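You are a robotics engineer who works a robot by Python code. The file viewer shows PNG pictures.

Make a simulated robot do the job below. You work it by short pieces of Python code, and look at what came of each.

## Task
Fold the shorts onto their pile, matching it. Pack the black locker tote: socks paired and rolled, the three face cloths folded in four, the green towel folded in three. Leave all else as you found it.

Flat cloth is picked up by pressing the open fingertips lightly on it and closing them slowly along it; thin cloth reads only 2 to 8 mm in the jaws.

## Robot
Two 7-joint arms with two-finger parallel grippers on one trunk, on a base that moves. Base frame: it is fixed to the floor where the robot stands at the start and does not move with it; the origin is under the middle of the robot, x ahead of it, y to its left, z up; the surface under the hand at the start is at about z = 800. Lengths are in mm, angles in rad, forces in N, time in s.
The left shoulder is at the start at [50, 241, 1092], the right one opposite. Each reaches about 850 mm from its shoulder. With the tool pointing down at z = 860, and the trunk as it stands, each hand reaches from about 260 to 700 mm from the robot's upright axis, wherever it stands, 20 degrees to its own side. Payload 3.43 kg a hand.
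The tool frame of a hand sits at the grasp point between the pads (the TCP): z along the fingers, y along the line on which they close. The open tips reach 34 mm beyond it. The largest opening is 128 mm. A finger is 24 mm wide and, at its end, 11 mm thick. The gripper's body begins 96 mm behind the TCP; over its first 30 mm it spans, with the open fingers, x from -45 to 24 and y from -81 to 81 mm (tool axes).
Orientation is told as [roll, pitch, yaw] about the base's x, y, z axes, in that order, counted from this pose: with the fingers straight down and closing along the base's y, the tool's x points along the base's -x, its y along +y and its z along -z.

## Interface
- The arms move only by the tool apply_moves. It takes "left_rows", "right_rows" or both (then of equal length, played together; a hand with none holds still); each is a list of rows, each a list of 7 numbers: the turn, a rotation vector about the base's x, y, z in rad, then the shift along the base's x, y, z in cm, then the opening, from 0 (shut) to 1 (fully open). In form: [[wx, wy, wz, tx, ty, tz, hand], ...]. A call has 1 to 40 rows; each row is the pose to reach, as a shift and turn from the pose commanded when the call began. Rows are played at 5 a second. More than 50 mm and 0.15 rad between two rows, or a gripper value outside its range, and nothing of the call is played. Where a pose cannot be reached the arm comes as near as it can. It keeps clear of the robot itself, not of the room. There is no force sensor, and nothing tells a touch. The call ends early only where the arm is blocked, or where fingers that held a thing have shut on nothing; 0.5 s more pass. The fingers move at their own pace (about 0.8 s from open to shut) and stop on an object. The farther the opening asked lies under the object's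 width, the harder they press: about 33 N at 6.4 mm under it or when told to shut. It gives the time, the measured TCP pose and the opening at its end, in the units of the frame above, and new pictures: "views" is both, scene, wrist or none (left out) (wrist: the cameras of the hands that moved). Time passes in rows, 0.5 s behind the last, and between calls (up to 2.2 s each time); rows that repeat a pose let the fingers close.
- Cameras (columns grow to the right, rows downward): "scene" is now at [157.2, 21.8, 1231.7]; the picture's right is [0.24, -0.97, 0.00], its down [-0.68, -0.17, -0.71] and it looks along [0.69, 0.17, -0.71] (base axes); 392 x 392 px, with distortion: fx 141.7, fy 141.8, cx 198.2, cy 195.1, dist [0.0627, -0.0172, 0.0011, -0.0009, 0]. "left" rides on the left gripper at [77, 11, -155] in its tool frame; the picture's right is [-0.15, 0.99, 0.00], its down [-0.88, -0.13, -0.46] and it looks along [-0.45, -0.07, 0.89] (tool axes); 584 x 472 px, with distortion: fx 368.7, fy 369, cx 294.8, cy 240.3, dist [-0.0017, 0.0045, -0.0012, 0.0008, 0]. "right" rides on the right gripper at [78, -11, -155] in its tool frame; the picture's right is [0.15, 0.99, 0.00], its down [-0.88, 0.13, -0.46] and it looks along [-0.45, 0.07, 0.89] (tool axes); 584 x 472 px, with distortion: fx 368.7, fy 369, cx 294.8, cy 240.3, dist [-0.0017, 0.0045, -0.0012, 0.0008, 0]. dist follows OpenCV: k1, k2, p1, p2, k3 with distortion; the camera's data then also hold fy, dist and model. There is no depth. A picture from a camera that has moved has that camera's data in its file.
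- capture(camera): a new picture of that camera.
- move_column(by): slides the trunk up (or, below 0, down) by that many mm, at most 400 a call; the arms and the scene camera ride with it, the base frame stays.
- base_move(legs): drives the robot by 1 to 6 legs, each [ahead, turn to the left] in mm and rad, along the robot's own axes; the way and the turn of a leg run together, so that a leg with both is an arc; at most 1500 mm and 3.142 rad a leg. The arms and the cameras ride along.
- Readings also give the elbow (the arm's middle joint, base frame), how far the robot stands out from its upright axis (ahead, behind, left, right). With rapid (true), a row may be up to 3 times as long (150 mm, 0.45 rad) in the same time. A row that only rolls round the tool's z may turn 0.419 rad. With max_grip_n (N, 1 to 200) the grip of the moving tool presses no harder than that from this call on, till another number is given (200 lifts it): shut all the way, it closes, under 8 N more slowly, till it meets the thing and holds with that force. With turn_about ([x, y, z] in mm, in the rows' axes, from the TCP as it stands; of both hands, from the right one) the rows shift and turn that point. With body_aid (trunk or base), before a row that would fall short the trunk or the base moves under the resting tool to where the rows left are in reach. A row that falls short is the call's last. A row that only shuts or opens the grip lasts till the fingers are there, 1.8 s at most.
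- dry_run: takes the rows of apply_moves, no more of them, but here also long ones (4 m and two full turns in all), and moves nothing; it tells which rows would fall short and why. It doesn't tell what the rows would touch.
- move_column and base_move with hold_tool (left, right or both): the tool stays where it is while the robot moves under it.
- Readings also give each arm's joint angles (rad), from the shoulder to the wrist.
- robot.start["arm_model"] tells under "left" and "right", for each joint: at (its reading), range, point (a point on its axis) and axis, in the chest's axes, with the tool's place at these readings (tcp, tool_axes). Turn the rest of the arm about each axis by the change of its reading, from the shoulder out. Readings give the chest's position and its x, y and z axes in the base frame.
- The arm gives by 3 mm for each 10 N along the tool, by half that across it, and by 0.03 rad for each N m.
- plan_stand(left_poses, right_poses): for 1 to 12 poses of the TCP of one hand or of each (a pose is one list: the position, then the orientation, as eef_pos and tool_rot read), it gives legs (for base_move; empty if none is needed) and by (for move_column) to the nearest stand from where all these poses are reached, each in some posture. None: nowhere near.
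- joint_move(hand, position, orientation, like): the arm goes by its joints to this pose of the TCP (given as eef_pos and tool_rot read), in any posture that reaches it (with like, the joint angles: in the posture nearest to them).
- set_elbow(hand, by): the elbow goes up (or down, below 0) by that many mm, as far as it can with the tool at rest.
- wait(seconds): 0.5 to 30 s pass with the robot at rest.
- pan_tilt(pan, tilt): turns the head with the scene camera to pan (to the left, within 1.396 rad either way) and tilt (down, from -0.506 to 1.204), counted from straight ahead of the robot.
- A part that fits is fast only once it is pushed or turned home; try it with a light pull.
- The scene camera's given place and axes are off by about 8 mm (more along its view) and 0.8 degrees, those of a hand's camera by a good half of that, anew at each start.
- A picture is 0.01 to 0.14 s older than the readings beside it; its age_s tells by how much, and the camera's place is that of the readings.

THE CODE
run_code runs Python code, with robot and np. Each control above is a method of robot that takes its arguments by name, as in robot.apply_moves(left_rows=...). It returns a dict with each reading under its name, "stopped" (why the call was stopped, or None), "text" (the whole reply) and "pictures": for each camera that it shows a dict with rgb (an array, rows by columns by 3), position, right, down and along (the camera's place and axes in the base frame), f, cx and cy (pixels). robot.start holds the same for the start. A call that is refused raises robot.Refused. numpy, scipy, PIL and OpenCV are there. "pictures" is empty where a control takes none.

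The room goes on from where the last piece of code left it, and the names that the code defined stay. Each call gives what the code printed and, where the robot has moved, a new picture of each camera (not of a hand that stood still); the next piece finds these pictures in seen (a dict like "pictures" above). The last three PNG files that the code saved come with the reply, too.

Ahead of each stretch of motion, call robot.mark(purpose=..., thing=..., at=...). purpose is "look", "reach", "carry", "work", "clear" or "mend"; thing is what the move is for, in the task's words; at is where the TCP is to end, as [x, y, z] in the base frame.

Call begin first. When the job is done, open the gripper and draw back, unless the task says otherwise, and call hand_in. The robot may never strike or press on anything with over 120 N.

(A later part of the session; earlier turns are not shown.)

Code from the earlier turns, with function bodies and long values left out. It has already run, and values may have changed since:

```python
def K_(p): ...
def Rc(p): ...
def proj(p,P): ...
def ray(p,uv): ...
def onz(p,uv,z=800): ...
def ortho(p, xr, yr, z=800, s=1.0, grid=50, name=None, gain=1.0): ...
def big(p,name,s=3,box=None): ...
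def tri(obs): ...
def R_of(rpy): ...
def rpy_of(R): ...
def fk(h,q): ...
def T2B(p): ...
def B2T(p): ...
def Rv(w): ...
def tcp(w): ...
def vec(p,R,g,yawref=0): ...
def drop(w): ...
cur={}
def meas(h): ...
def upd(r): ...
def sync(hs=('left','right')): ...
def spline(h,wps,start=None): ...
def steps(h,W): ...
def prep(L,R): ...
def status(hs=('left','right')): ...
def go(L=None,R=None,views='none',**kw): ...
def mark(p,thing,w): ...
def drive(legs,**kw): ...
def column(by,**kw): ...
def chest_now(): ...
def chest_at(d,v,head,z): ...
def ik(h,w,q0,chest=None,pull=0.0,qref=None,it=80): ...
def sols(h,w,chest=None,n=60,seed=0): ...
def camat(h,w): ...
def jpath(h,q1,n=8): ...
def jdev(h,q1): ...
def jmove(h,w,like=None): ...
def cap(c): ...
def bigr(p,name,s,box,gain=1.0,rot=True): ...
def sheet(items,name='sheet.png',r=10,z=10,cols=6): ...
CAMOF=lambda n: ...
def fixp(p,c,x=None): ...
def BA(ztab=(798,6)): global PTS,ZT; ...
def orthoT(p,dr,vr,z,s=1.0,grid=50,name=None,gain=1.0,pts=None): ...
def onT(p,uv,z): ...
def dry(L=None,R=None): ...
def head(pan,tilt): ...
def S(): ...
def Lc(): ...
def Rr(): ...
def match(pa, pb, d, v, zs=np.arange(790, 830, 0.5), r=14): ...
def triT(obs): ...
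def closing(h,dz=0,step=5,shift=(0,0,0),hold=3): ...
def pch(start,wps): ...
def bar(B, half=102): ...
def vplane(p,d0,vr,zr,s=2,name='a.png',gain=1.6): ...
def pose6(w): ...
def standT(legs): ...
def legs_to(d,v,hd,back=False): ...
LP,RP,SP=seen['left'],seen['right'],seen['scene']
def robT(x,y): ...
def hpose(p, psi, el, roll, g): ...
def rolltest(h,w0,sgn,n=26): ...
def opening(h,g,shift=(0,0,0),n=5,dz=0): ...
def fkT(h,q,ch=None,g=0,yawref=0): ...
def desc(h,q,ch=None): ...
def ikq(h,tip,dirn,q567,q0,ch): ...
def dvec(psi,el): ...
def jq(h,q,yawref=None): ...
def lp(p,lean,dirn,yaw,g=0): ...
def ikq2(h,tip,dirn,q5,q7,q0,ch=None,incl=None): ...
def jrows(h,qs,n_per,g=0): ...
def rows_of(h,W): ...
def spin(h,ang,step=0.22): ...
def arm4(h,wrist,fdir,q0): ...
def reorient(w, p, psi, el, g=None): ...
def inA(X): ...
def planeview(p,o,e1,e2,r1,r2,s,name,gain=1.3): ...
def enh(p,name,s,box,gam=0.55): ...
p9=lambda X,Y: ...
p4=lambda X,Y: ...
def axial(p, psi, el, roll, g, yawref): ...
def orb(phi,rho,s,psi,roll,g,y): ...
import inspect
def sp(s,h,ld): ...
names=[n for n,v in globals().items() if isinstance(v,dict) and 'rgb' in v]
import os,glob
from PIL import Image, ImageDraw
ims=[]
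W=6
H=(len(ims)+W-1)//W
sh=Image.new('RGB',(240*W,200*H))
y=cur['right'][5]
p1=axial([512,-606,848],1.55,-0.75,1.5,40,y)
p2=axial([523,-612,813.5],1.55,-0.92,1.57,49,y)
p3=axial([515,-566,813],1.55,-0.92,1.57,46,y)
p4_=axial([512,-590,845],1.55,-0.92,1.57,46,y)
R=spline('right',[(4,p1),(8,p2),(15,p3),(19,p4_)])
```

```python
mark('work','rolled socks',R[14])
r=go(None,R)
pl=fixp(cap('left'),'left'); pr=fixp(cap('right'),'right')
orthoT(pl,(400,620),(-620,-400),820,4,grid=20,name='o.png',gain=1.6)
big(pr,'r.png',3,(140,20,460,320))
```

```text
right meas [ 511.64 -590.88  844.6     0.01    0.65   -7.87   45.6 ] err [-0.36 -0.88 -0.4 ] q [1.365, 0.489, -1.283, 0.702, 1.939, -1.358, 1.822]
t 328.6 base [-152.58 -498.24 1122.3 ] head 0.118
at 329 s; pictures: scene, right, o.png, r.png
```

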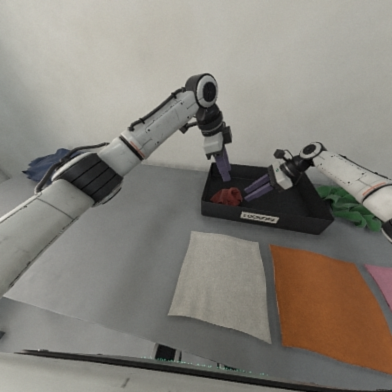

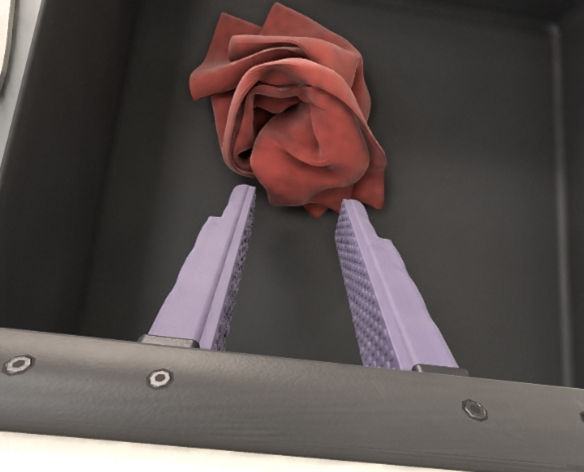

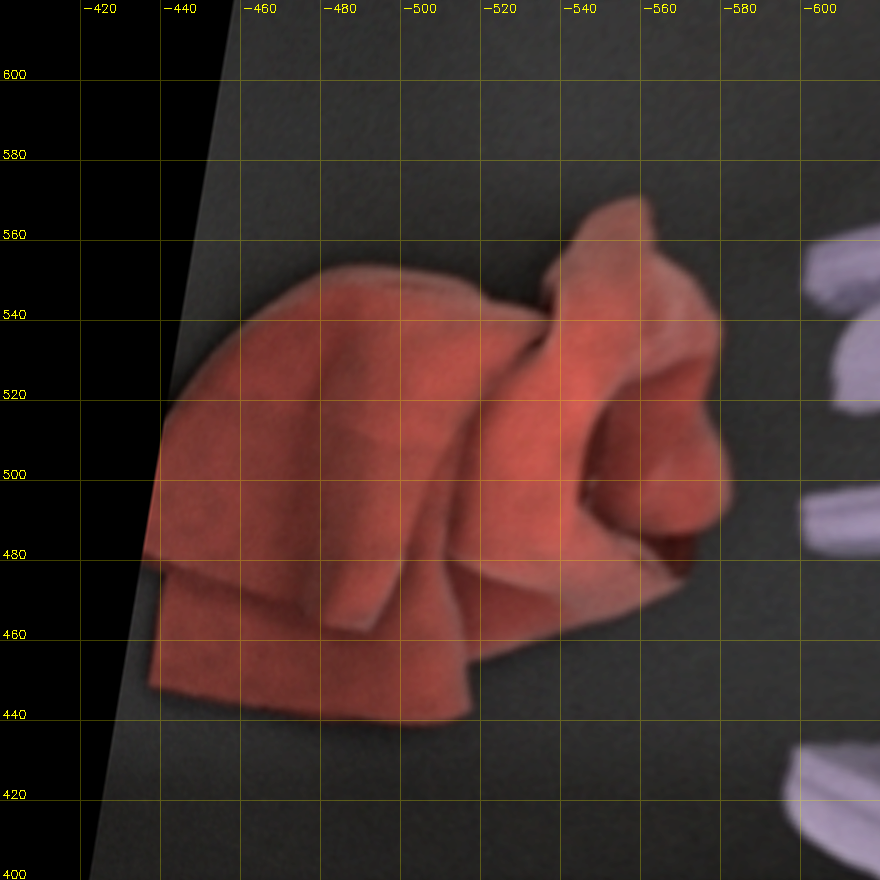

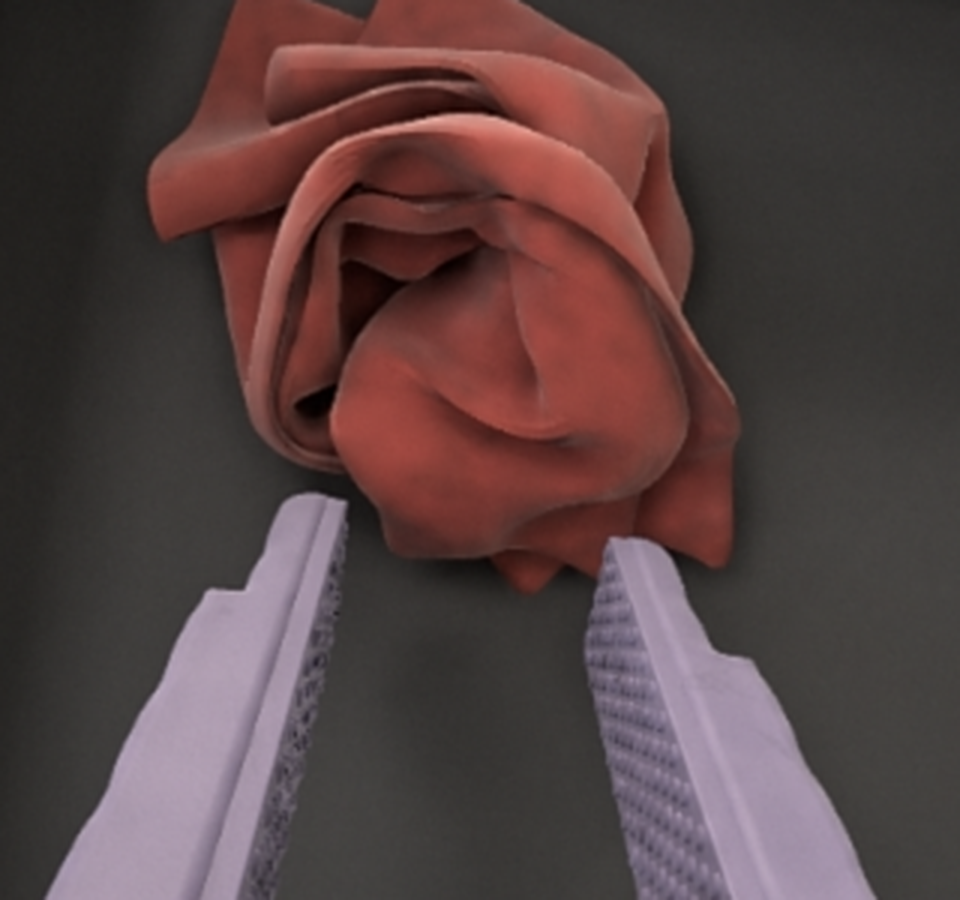

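```python
cur['right'][5]+=2*np.pi; 
print(cur['right'],meas('right'))
ps=S()
orthoT(ps,(0,400),(-950,-330),801,1.6,grid=50,name='o.png')
orthoT(fixp(cap('left'),'left'),(150,450),(-750,-400),801,2.5,grid=50,name='o1.png')
print([ (j['range']) for j in robot.start['arm_model']['right']['joints']] if 'joints' in robot.start['arm_model']['right'] else robot.start['arm_model']['right'])
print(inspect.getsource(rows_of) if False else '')
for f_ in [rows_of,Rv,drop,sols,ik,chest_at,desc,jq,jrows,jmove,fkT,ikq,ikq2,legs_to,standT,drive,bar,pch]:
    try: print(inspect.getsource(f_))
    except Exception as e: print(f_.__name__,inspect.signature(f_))
```

```text
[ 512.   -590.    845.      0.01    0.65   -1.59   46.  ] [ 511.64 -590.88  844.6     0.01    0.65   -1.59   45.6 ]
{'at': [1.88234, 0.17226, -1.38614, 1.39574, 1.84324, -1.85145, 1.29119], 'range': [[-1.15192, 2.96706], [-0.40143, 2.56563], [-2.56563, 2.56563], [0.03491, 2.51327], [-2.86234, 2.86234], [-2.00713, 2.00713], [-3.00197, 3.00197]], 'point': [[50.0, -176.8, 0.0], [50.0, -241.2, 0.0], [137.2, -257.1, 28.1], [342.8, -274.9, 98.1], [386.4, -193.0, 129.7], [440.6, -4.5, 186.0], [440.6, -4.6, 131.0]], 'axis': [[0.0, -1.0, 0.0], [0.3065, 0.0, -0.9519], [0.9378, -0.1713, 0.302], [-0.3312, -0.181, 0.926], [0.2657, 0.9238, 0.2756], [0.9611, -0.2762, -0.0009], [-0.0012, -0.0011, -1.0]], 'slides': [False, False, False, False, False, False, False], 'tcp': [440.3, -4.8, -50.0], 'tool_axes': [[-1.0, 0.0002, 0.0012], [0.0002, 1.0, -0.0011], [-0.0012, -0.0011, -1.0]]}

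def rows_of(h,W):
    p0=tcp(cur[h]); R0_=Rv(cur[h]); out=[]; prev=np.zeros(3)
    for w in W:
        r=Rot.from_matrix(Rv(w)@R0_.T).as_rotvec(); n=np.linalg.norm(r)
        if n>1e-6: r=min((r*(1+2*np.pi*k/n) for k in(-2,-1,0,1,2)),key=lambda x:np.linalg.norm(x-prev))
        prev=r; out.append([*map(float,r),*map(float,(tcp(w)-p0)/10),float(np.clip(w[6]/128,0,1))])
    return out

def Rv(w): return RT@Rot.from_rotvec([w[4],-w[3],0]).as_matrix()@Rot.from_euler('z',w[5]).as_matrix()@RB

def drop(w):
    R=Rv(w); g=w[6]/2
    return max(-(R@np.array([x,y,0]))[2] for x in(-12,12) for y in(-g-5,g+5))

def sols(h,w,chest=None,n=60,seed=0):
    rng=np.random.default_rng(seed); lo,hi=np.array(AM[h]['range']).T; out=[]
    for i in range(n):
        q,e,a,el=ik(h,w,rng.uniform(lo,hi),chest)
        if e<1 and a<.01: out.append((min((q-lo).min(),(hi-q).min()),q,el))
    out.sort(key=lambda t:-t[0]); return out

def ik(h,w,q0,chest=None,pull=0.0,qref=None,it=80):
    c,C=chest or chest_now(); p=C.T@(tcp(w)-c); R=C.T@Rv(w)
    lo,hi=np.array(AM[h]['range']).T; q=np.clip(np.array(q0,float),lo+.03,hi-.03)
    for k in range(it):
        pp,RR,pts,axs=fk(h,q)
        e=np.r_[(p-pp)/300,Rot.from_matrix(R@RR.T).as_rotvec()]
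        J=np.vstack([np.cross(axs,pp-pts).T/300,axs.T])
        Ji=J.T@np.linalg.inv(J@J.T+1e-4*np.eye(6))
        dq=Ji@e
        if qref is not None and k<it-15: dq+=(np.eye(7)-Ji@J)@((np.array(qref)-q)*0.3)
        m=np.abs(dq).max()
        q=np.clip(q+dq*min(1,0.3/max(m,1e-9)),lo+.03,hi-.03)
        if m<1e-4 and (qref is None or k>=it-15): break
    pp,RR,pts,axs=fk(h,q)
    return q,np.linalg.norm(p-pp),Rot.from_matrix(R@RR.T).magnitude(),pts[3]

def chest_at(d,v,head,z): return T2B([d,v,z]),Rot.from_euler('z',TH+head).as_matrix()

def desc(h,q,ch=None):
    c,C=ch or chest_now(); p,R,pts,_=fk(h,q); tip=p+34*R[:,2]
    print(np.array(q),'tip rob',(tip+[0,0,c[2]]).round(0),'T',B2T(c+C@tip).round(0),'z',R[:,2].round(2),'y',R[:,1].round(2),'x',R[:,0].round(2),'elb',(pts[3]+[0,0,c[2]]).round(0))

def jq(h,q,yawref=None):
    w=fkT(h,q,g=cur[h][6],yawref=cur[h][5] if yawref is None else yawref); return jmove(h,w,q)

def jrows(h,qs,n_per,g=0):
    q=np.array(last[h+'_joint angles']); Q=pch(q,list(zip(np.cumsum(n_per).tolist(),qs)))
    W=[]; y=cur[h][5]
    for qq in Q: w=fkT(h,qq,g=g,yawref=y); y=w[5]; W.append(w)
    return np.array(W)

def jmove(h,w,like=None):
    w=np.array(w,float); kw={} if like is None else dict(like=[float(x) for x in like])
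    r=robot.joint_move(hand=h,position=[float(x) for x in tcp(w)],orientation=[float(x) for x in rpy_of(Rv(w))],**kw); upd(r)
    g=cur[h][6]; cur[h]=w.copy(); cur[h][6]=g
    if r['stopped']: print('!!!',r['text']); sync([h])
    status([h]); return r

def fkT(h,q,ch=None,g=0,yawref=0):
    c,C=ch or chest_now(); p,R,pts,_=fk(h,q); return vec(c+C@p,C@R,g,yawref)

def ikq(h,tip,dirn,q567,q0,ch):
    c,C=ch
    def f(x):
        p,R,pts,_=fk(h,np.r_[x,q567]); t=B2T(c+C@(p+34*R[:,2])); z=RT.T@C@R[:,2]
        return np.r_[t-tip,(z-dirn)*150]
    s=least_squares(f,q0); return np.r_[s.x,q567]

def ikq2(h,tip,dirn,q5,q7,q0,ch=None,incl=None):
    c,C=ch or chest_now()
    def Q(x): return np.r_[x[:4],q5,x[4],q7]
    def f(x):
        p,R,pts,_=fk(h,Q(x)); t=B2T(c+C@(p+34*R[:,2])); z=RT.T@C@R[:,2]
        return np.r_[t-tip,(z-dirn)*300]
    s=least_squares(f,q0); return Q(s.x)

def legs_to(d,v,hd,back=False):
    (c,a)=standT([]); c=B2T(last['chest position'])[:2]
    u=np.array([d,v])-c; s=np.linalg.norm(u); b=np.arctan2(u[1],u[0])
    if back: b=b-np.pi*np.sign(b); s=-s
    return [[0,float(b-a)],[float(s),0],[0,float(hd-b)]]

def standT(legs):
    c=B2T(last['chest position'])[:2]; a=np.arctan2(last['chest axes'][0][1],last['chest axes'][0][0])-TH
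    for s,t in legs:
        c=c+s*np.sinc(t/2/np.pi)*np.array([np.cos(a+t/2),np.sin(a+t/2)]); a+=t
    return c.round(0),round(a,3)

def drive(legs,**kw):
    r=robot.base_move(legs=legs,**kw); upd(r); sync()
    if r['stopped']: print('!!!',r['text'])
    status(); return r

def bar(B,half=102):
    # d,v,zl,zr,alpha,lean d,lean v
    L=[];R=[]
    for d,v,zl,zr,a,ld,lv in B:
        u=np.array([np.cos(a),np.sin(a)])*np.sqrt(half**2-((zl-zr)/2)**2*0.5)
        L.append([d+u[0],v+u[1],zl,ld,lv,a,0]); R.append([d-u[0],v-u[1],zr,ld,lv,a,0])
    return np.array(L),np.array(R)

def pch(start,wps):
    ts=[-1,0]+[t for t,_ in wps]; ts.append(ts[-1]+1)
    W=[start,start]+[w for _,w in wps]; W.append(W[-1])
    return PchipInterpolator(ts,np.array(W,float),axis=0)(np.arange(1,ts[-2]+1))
at 329 s; pictures: o.png, o1.png
```

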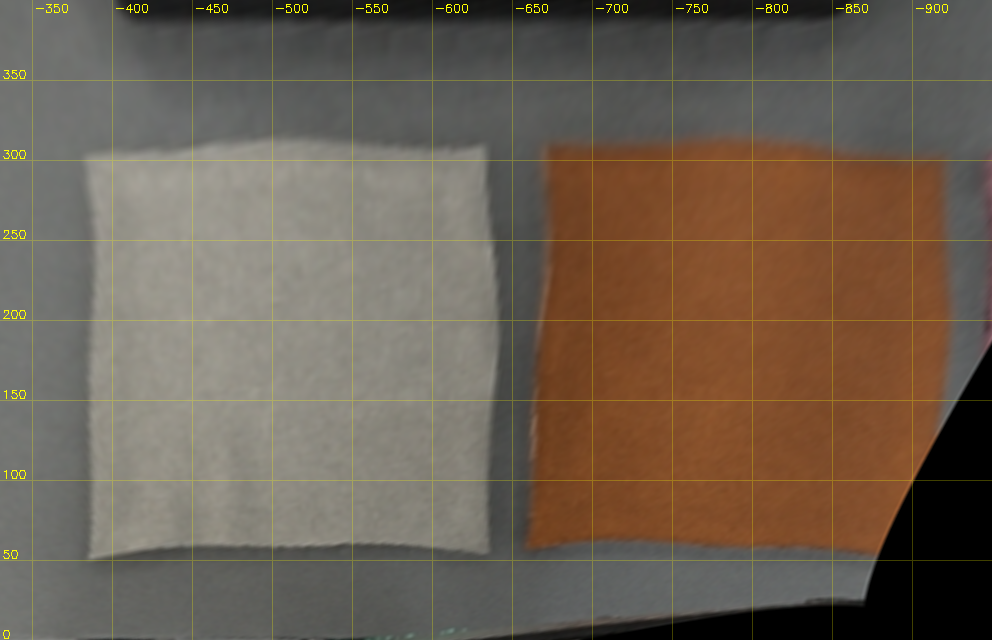

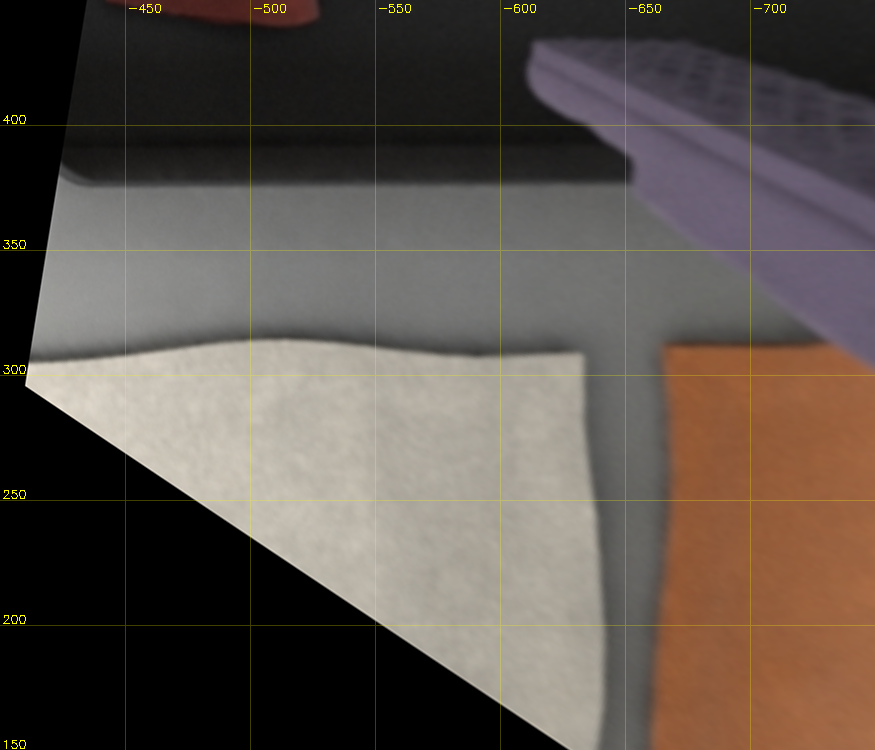

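```python
sync()
gl=np.array([180.5,-416,799.6,0,0,-1.571,60]); gr=np.array([182.5,-613,799.6,0,0,-1.571,60])
def upz(w,dz,**k):
    w=np.array(w,float); w[2]+=dz; return w
L=spline('left',[(7,[290,-425,940,0.08,-0.1,-1.571,55]),(13,upz(gl,45)),(16,upz(gl,7)),(18,gl)])
R=spline('right',[(4,[495,-612,925,0.08,0.55,-1.58,50]),(9,[320,-630,935,0.03,0.2,-1.571,58]),(14,upz(gr,38)),(16,upz(gr,8)),(18,gr)])
print(R[:,:3])
dry(L,R)
```

```text
[[ 510.39 -593.37  856.45]
 [ 506.93 -599.28  882.92]
 [ 501.66 -606.28  910.33]
 [ 495.   -612.    925.  ]
 [ 477.1  -616.63  928.44]
 [ 442.98 -621.44  931.22]
 [ 400.31 -625.73  933.28]
 [ 356.76 -628.82  934.56]
 [ 320.   -630.    935.  ]
 [ 285.99 -628.23  927.53]
 [ 249.42 -624.02  908.7 ]
 [ 216.12 -618.98  883.87]
 [ 191.87 -614.77  858.38]
 [ 182.5  -613.    837.6 ]
 [ 182.5  -613.    820.02]
 [ 182.5  -613.    807.6 ]
 [ 182.5  -613.    802.02]
 [ 182.5  -613.    799.6 ]]
{'left': (32.6, 0.053), 'right': (43.2, 0.084)} 18 right hand would fall short: row 15, 16, 17, 18 (row 15: joint 3, 7 at its end (1 is at the shoulder); short by 15.0 mm and 0.0 rad; another posture of the arm reaches the last pose; with body_aid the robot looks for a place from which the rows are in reach)
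at 329 s; pictures: scene
```

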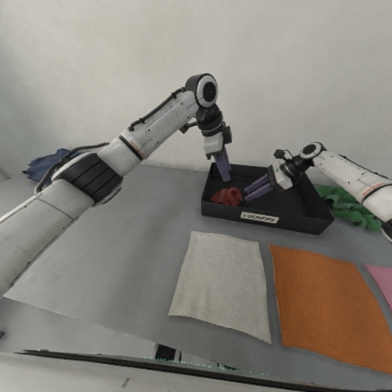

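```python
def lin(W,col,a,b,n0,n1,ease=2):
    # near-linear ramp of one column from a to b over rows n0..n1
    n=n1-n0; v=np.ones(n)
    for i in range(ease): v[i]=v[-1-i]=(i+1)/(ease+1)
    s=np.r_[np.zeros(n0),np.cumsum(v)/v.sum(),np.ones(len(W)-n1)]
    W[:,col]=a+(b-a)*s; return W
gr[5]=1.571
L=spline('left',[(9,[290,-425,950,0.08,-0.1,-1.571,55]),(20,upz(gl,55)),(26,upz(gl,7)),(28,gl)])
R=spline('right',[(4,[495,-612,925,0.06,0.58,0,50]),(12,[320,-630,940,0.03,0.3,0,58]),(22,upz(gr,45)),(26,upz(gr,7)),(28,gr)])
R=lin(R,5,cur['right'][5],1.571,1,26)
dry(L,R)
```

```text
{'left': (25.4, 0.042), 'right': (29.2, 0.143)} 28 every row is in reach
at 329 s; pictures: scene
```

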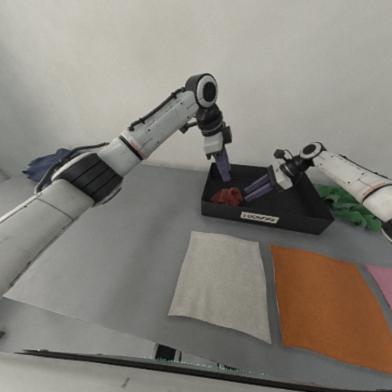

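```python
mark('reach','white face cloth',gr)
r=go(L,R)
```

```text
left meas [ 181.89 -416.55  802.8     0.      0.     -1.57   71.9 ] err [ 1.39 -0.55  3.2 ] q [1.33, 0.393, -1.506, 2.025, 1.356, -1.644, -0.072]
right meas [ 183.02 -612.01  803.1     0.      0.01    1.58   59.5 ] err [0.52 0.99 3.5 ] q [1.375, 0.806, -1.564, 2.293, 1.377, -1.555, 0.031]
t 335.5 base [-153.17 -498.09 1124.2 ] head 0.118
at 336 s; pictures: scene, right, left
```

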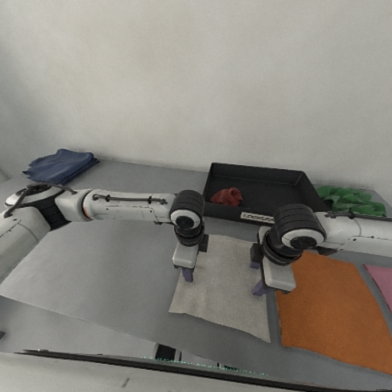

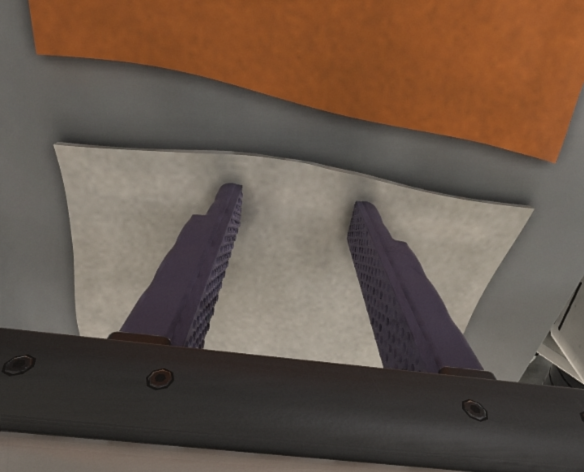

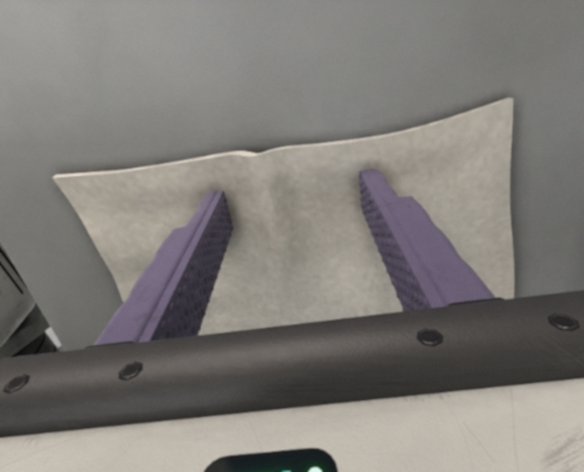

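```python
pl=Lc(); pr=Rr()
for p,uv in [(pl,(54,176)),(pl,(513,98)),(pl,(290,146)),(pr,(55,144)),(pr,(533,209)),(pr,(300,161))]: print(onT(p,uv,802.5))
```

```text
[[  58.51 -383.41  802.5 ]]
[[ 295.14 -379.49  802.5 ]]
[[ 185.03 -386.22  802.5 ]]
[[ 306.36 -630.04  802.5 ]]
[[  55.59 -632.99  802.5 ]]
[[ 184.38 -640.08  802.5 ]]
at 336 s; pictures: none, as the robot has not moved
```

```python
L=closing('left',dz=1.0,step=6,shift=(-2,0,0)); R=closing('right',dz=1.2,step=6,shift=(-1,0,0))
mark('work','white face cloth',R[-1])
r=go(L,R)
```

```text
left meas [ 178.99 -416.7   803.3     0.     -0.     -1.57    5.  ] err [ 0.49 -0.7   2.7 ] q [1.326, 0.4, -1.503, 2.04, 1.354, -1.642, -0.063]
right meas [ 181.89 -611.53  803.7     0.      0.      1.57    7.4 ] err [0.39 1.47 2.9 ] q [1.374, 0.801, -1.56, 2.295, 1.379, -1.56, 0.042]
t 340.3 base [-153.18 -498.19 1124.2 ] head 0.118
at 340 s; pictures: scene, right, left
```

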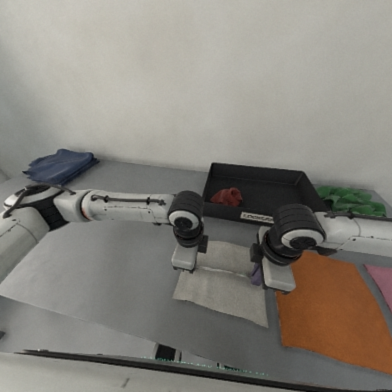

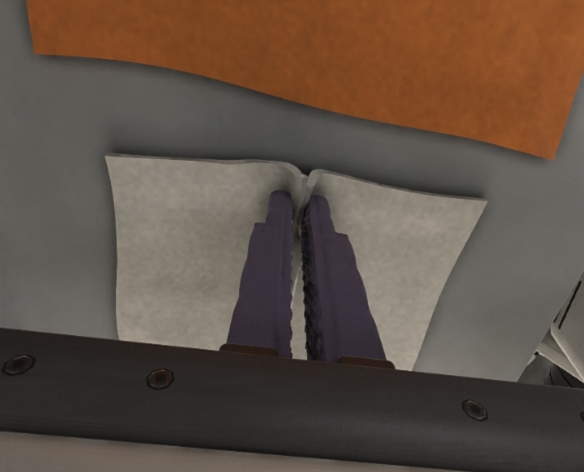

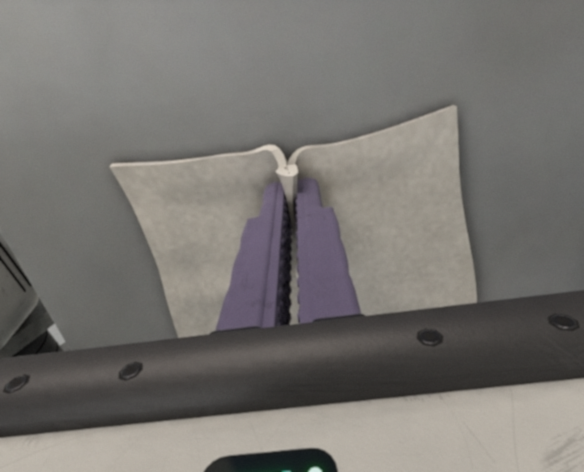

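```python
def fold1_path(h,d_end,dv=0):
    w=cur[h]; v=w[1]+dv; y=w[5]; d0=w[0]
    P=lambda d,z,ld:[d,v,z,ld,0,y,0]
    return spline(h,[(4,P(d0-12,850,-0.08)),(9,P(d_end-102,922,-0.33)),(11,P(d_end-104,920,-0.38)),(16,P(d_end-52,862,-0.48)),(22,P(d_end,813,-0.55))])
L=fold1_path('left',226,1.0); R=fold1_path('right',226,-1.0)
if dry(L,R):
    r=go(L,R)
```

```text
{'left': (20.6, 0.06), 'right': (20.8, 0.06)} 22 every row is in reach
left meas [ 226.02 -415.18  813.44   -0.55    0.     -1.57    5.  ] err [ 0.02 -0.18  0.44] q [1.37, 0.147, -1.527, 1.173, 1.82, -1.84, -0.616]
right meas [ 226.7  -612.75  813.21   -0.55    0.01    1.57    7.1 ] err [0.7  1.25 0.21] q [1.328, 0.614, -1.485, 1.543, 1.857, -1.778, -0.492]
t 345.2 base [-152.57 -498.14 1127.7 ] head 0.118
at 345 s; pictures: scene, right, left
```

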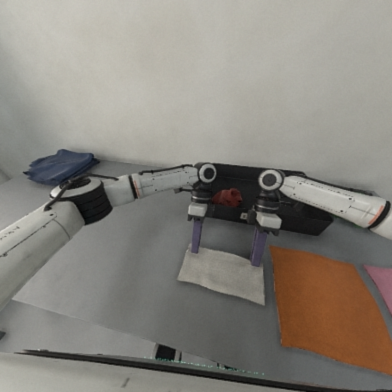

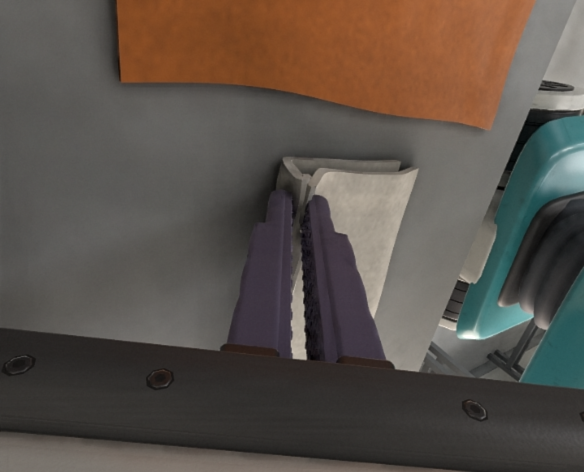

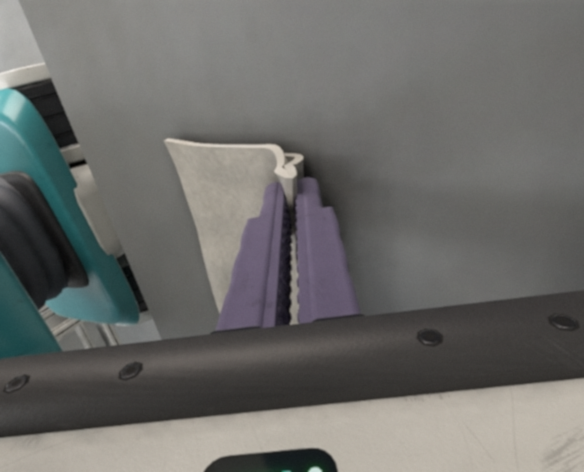

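```python
def release1(h):
    w=cur[h]; d,v,z,ld,lv,y,_=w
    return spline(h,[(2,[d+10,v,z-1,ld,0,y,0]),(3,[d+11,v,z,ld,0,y,16]),(5,[d+13,v,z+5,ld,0,y,32]),(9,[d+36,v,z+36,ld+0.05,0,y,34])])
La=release1('left'); Ra=release1('right')
La[:2,6]=0; Ra[:2,6]=0
Lb=spline('left',[(5,[255,-380,905,-0.25,-0.05,-1.57,50]),(13,[250,-290,930,0,-0.15,-1.57,60])],start=La[-1])
Rb=spline('right',[(4,[250,-600,890,-0.33,0,0,45]),(13,[200,-520,880,0,0,0,60])],start=Ra[-1]); Rb=lin(Rb,5,1.571,0,0,13,1)
L=np.vstack([La,Lb]); R=np.vstack([Ra,Rb])
if dry(L,R):
    mark('clear','white face cloth',R[-1])
    r=go(L,R)
```

```text
{'left': (18.8, 0.066), 'right': (16.5, 0.142)} 22 every row is in reach
left meas [ 250.2  -289.64  930.29   -0.     -0.15   -1.57   59.8 ] err [0.2  0.36 0.29] q [1.642, 0.815, -1.421, 1.894, 1.77, -1.621, -0.585]
right meas [ 200.26 -520.11  880.2     0.     -0.      0.     58.  ] err [ 0.26 -0.11  0.2 ] q [1.651, 0.466, -1.562, 2.063, 1.655, -1.58, 1.71]
t 350.3 base [-152.48 -498.25 1123.4 ] head 0.118
at 350 s; pictures: scene, right, left
```

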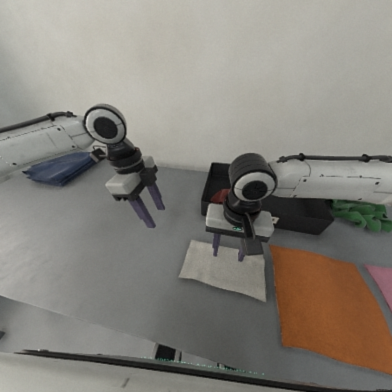

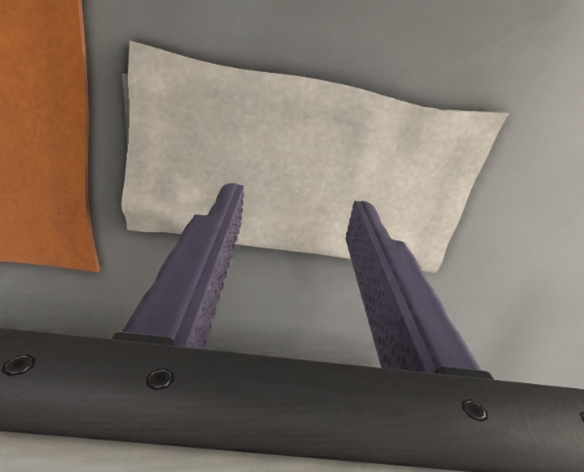

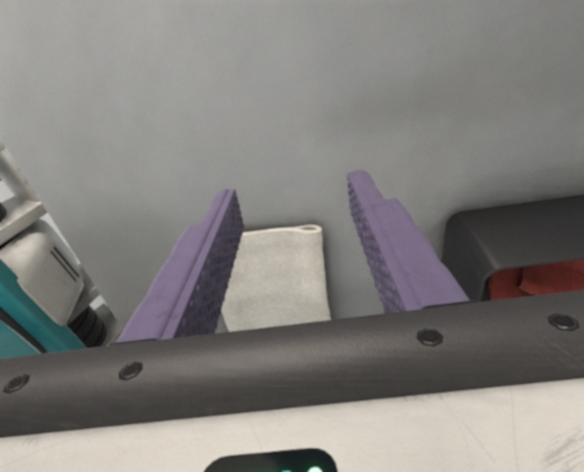

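```python
pr=Rr()
orthoT(pr,(80,330),(-700,-340),806,2.6,grid=20,name='o.png')
for uv,z in [((130,41),806),((508,113),806),((438,272),807),((128,230),807),((122,74),802)]: print(onT(pr,uv,z))
```

```text
[[ 133.51 -633.75  806.  ]]
[[ 138.55 -385.67  806.  ]]
[[ 265.59 -391.33  807.  ]]
[[ 264.78 -641.63  807.  ]]
[[ 153.62 -641.43  802.  ]]
at 350 s; pictures: o.png
```

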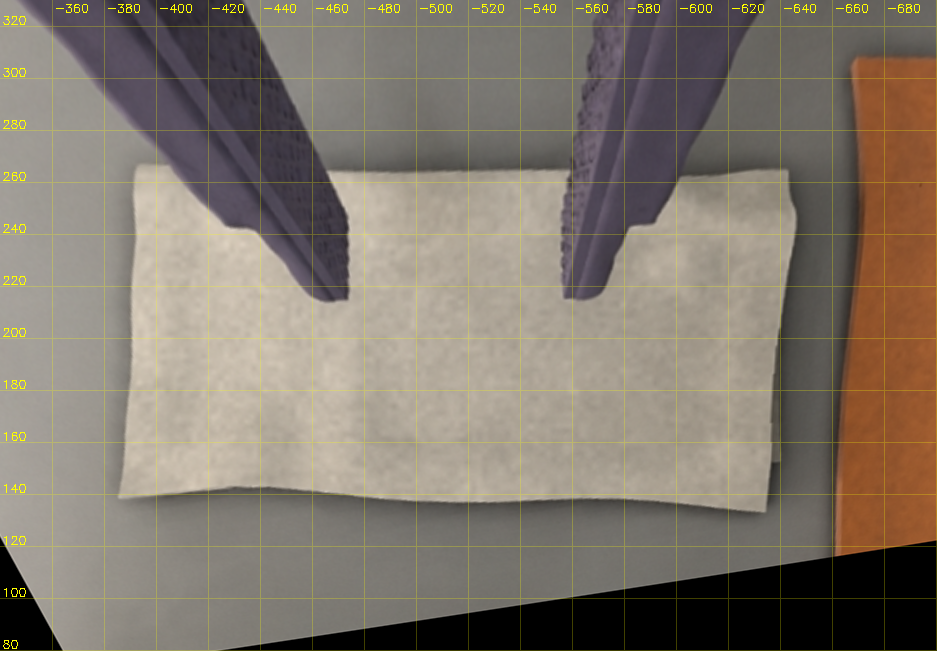

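```python
sync()
g=np.array([204,-521,804.6,0,0,0.0,64])
R=spline('right',[(4,upz(g,22)),(6,upz(g,6)),(8,g)])
mark('reach','white face cloth',g)
r=go(None,R)
```

```text
right meas [ 204.03 -521.    806.5     0.     -0.     -0.     62.9 ] err [0.03 0.   1.9 ] q [1.522, 0.464, -1.686, 2.044, 1.466, -1.471, 1.707]
t 352.2 base [-152.88 -498.22 1125.5 ] head 0.118
at 352 s; pictures: scene, right
```

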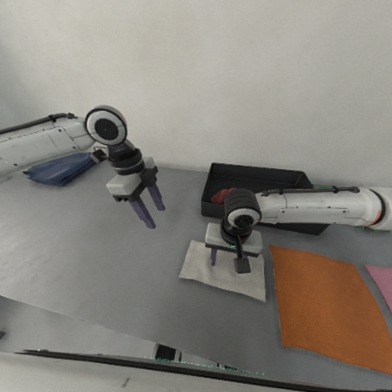

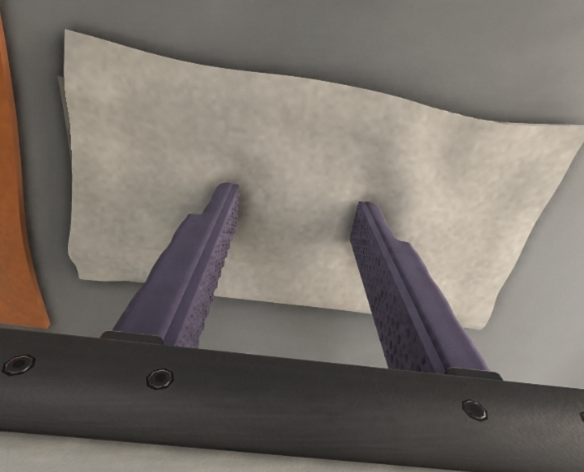

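```python
Ra=closing('right',dz=-0.3,step=6,shift=(1,0,0))
w=Ra[-1]
Rb=spline('right',[(4,upz(w,40)),(10,[225,-535,950,0,0,0,0])],start=w)
mark('work','white face cloth',Rb[-1])
r=go(None,np.vstack([Ra,Rb]))
big(fixp(cap('left'),'left'),'l.png',1.5); big(fixp(cap('scene'),'scene'),'s.png',5,(160,150,330,320))
```

```text
right meas [ 224.72 -534.38  950.2    -0.      0.     -0.      9.6 ] err [-0.28  0.62  0.2 ] q [1.763, 0.51, -1.463, 1.965, 1.808, -1.689, 1.602]
t 357.7 base [-152.57 -498.14 1124.4 ] head 0.118
at 358 s; pictures: scene, right, l.png, s.png
```

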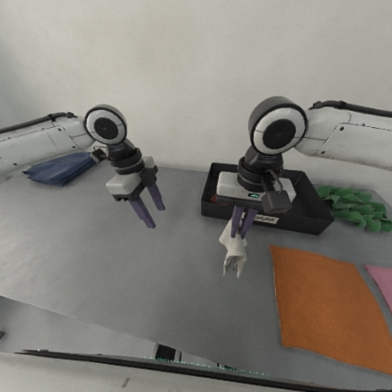

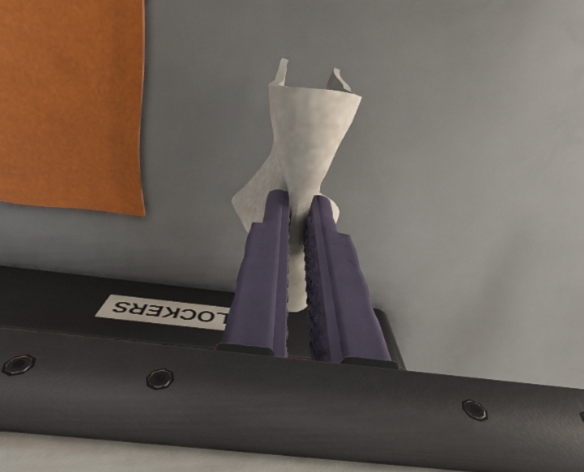

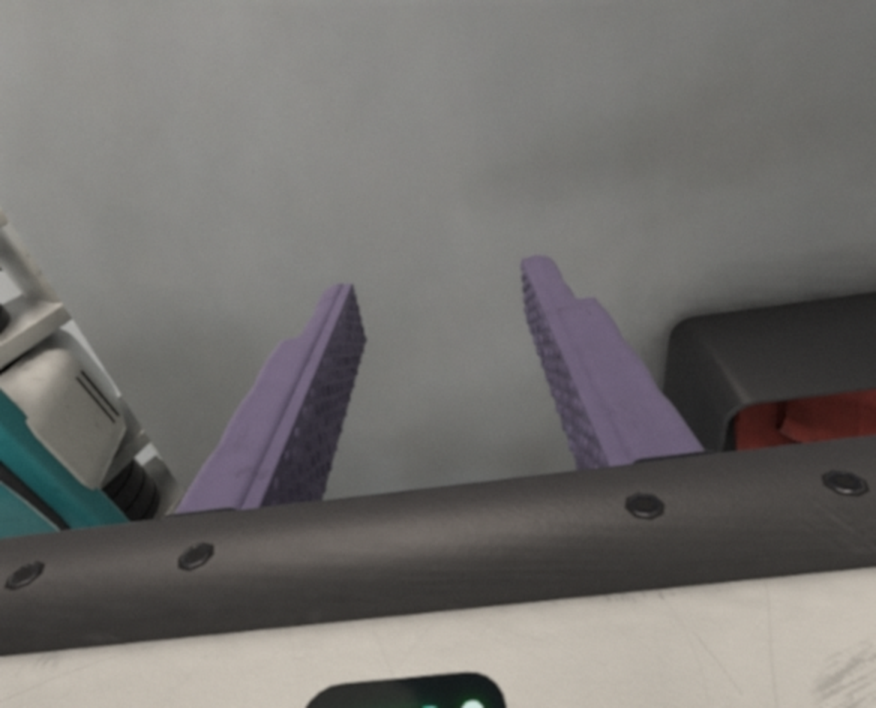

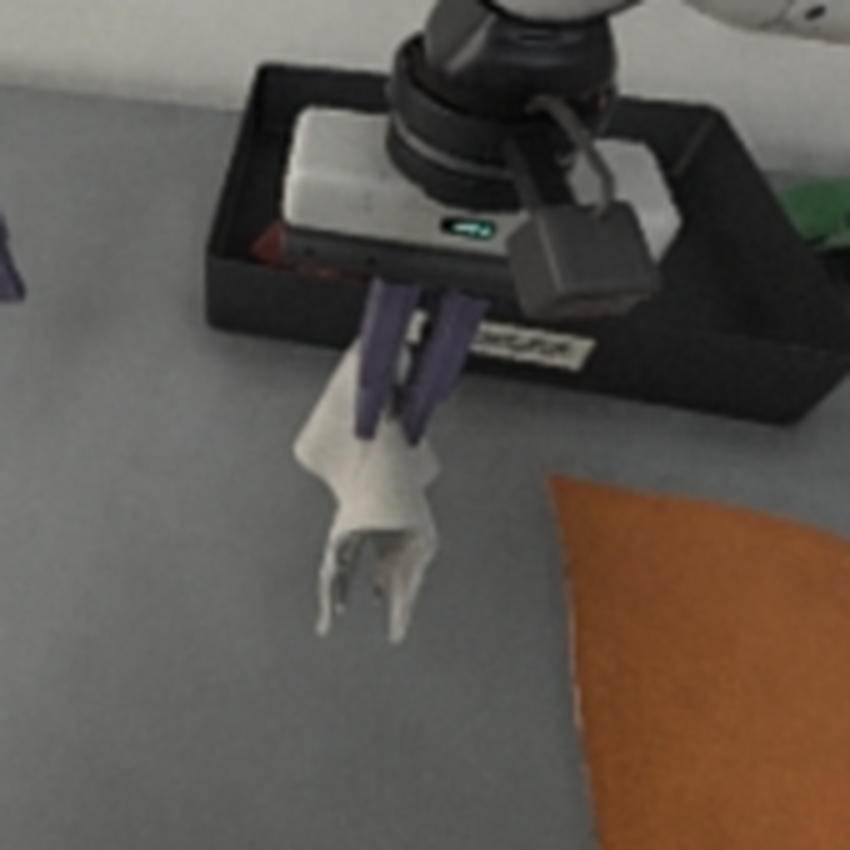

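```python
big(Rr(),'r.png',3.4,(200,40,400,330)); big(S(),'s.png',12,(205,215,265,290))
```

```text
at 358 s; pictures: r.png, s.png
```

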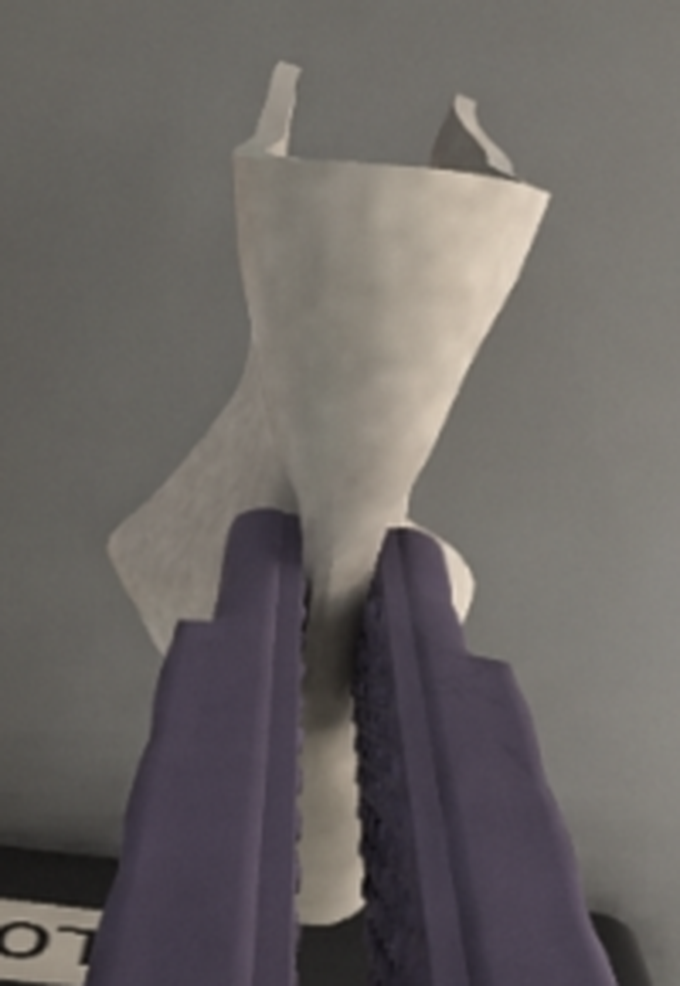

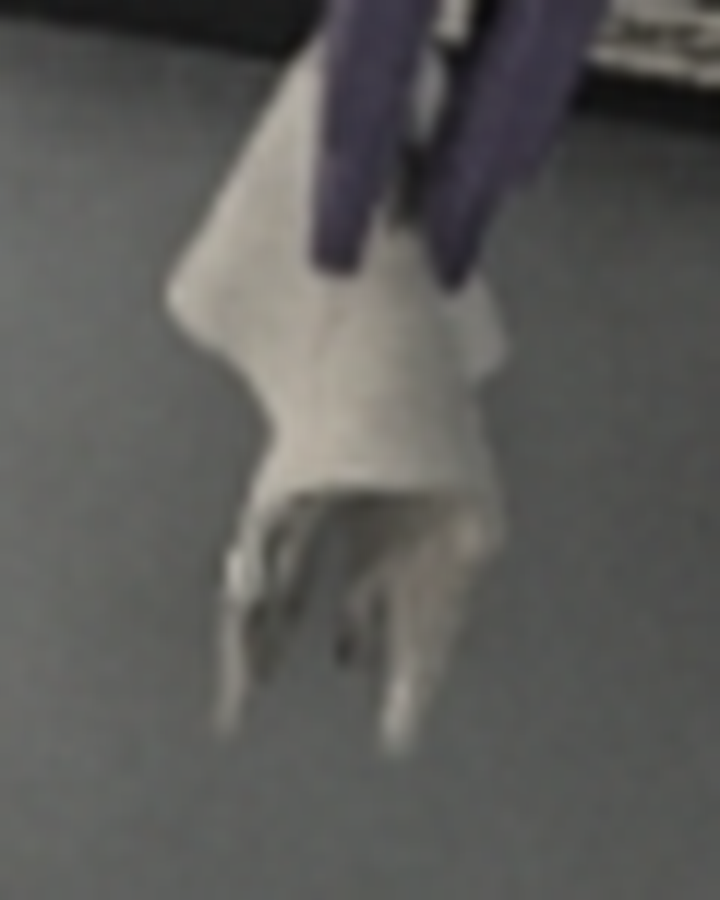

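```python
ps=S(); pr=Rr()
print(triT([(ps,(224,276.5)),(pr,(335.9,68.5))]))
print(triT([(ps,(238,277.8)),(pr,(284.5,58.5))]))
print(triT([(ps,(205+385/12,215+490/12)),(pr,(200+390/3.4,40+168/3.4))]))
for uv in [(203,201),(333,220)]: print(onT(ps,uv,886))
P=lambda d,v,z,lv:[d,v,z,0,lv,0,0]
R=spline('right',[(4,P(270,-600,1015,-0.05)),(11,P(440,-775,1025,-0.22)),(15,P(472,-805,965,-0.33)),(18,P(472,-797,917,-0.4)),(23,P(472,-740,862,-0.5)),(29,P(472,-672,823,-0.55))])
dry(None,R)
```

```text
(array([ 153.64, -516.35,  844.5 ]), [array([-0.4, -0.4]), array([-1.5, -1.4])])
(array([ 152.76, -552.39,  859.1 ]), [array([-0.1, -0.1]), array([-0.4, -0.3])])
(array([ 162.06, -534.55,  954.9 ]), [array([0.3, 0.3]), array([1.5, 1.3])])
[[ 390.57 -413.02  886.  ]]
[[ 394.41 -856.37  886.  ]]
{'right': (41.5, 0.028)} 29 every row is in reach
at 359 s; pictures: scene
```

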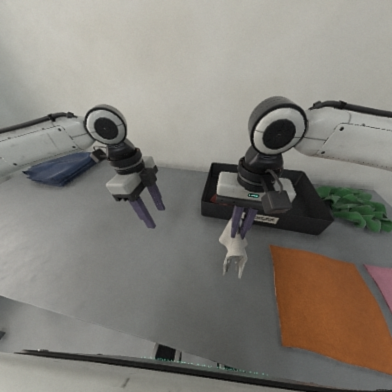

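```python
R=spline('right',[(4,P(270,-600,1018,-0.05)),(11,P(450,-775,1025,-0.22)),(15,P(483,-808,965,-0.33)),(18,P(483,-803,917,-0.4)),(23,P(482,-746,862,-0.5)),(29,P(481,-678,821,-0.55))])
mark('carry','white face cloth',R[-1])
r=go(None,R)
big(fixp(cap('scene'),'scene'),'s.png',6,(190,130,340,250))
```

```text
right meas [ 480.84 -677.86  820.98   -0.     -0.55   -0.01    9.3 ] err [-0.16  0.14 -0.02] q [1.573, 0.061, -1.991, 0.621, 1.485, -1.67, 0.675]
t 365.3 base [-152.56 -498.04 1123.6 ] head 0.118
at 365 s; pictures: scene, right, s.png
```

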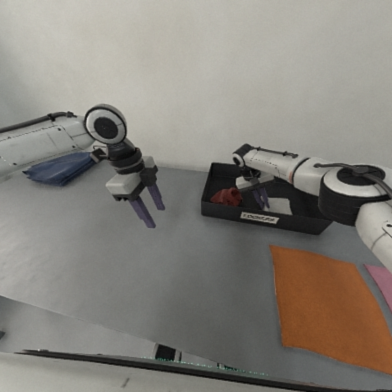

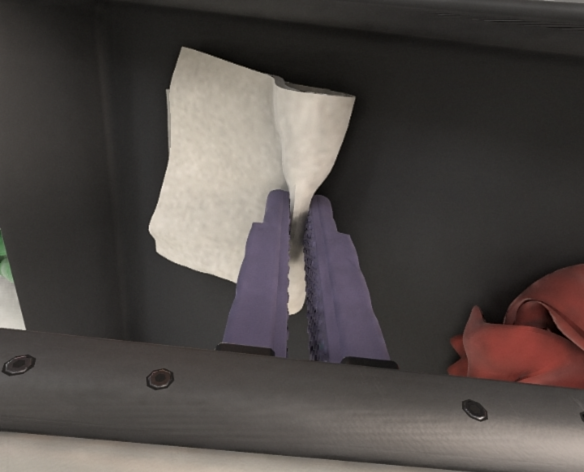

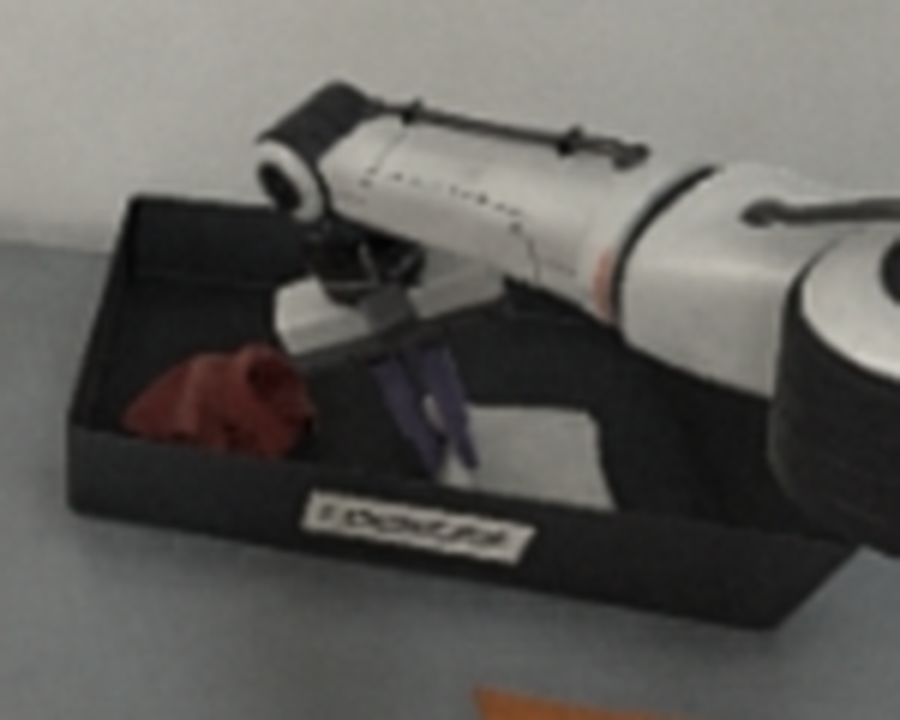

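```python
def release2(h,n_up=4):
    d,v,z,ld,lv,y,_=cur[h]
    return spline(h,[(1,[d,v+2,z,ld,lv,y,16]),(4,[d,v+6,z+6,ld,lv,y,38]),(8,[d-2,v+24,z+42,ld,lv+0.08,y,40]),(12,[d-15,v+25,z+115,ld+0.03,lv+0.28,y,50])])
R=release2('right')
if dry(None,R):
    mark('clear','white face cloth',R[-1])
    r=go(None,R)
    pr=fixp(cap('right'),'right'); orthoT(pr,(380,600),(-870,-560),818,3,grid=20,name='o.png')
```

```text
{'right': (25.7, 0.068)} 12 every row is in reach
right meas [ 465.78 -652.21  936.84    0.03   -0.27   -0.01   49.  ] err [-0.22  0.79  0.84] q [1.792, 0.307, -1.763, 0.963, 1.597, -1.754, 0.74]
t 368.3 base [-152.56 -498.04 1123.6 ] head 0.118
at 368 s; pictures: scene, right, o.png
```

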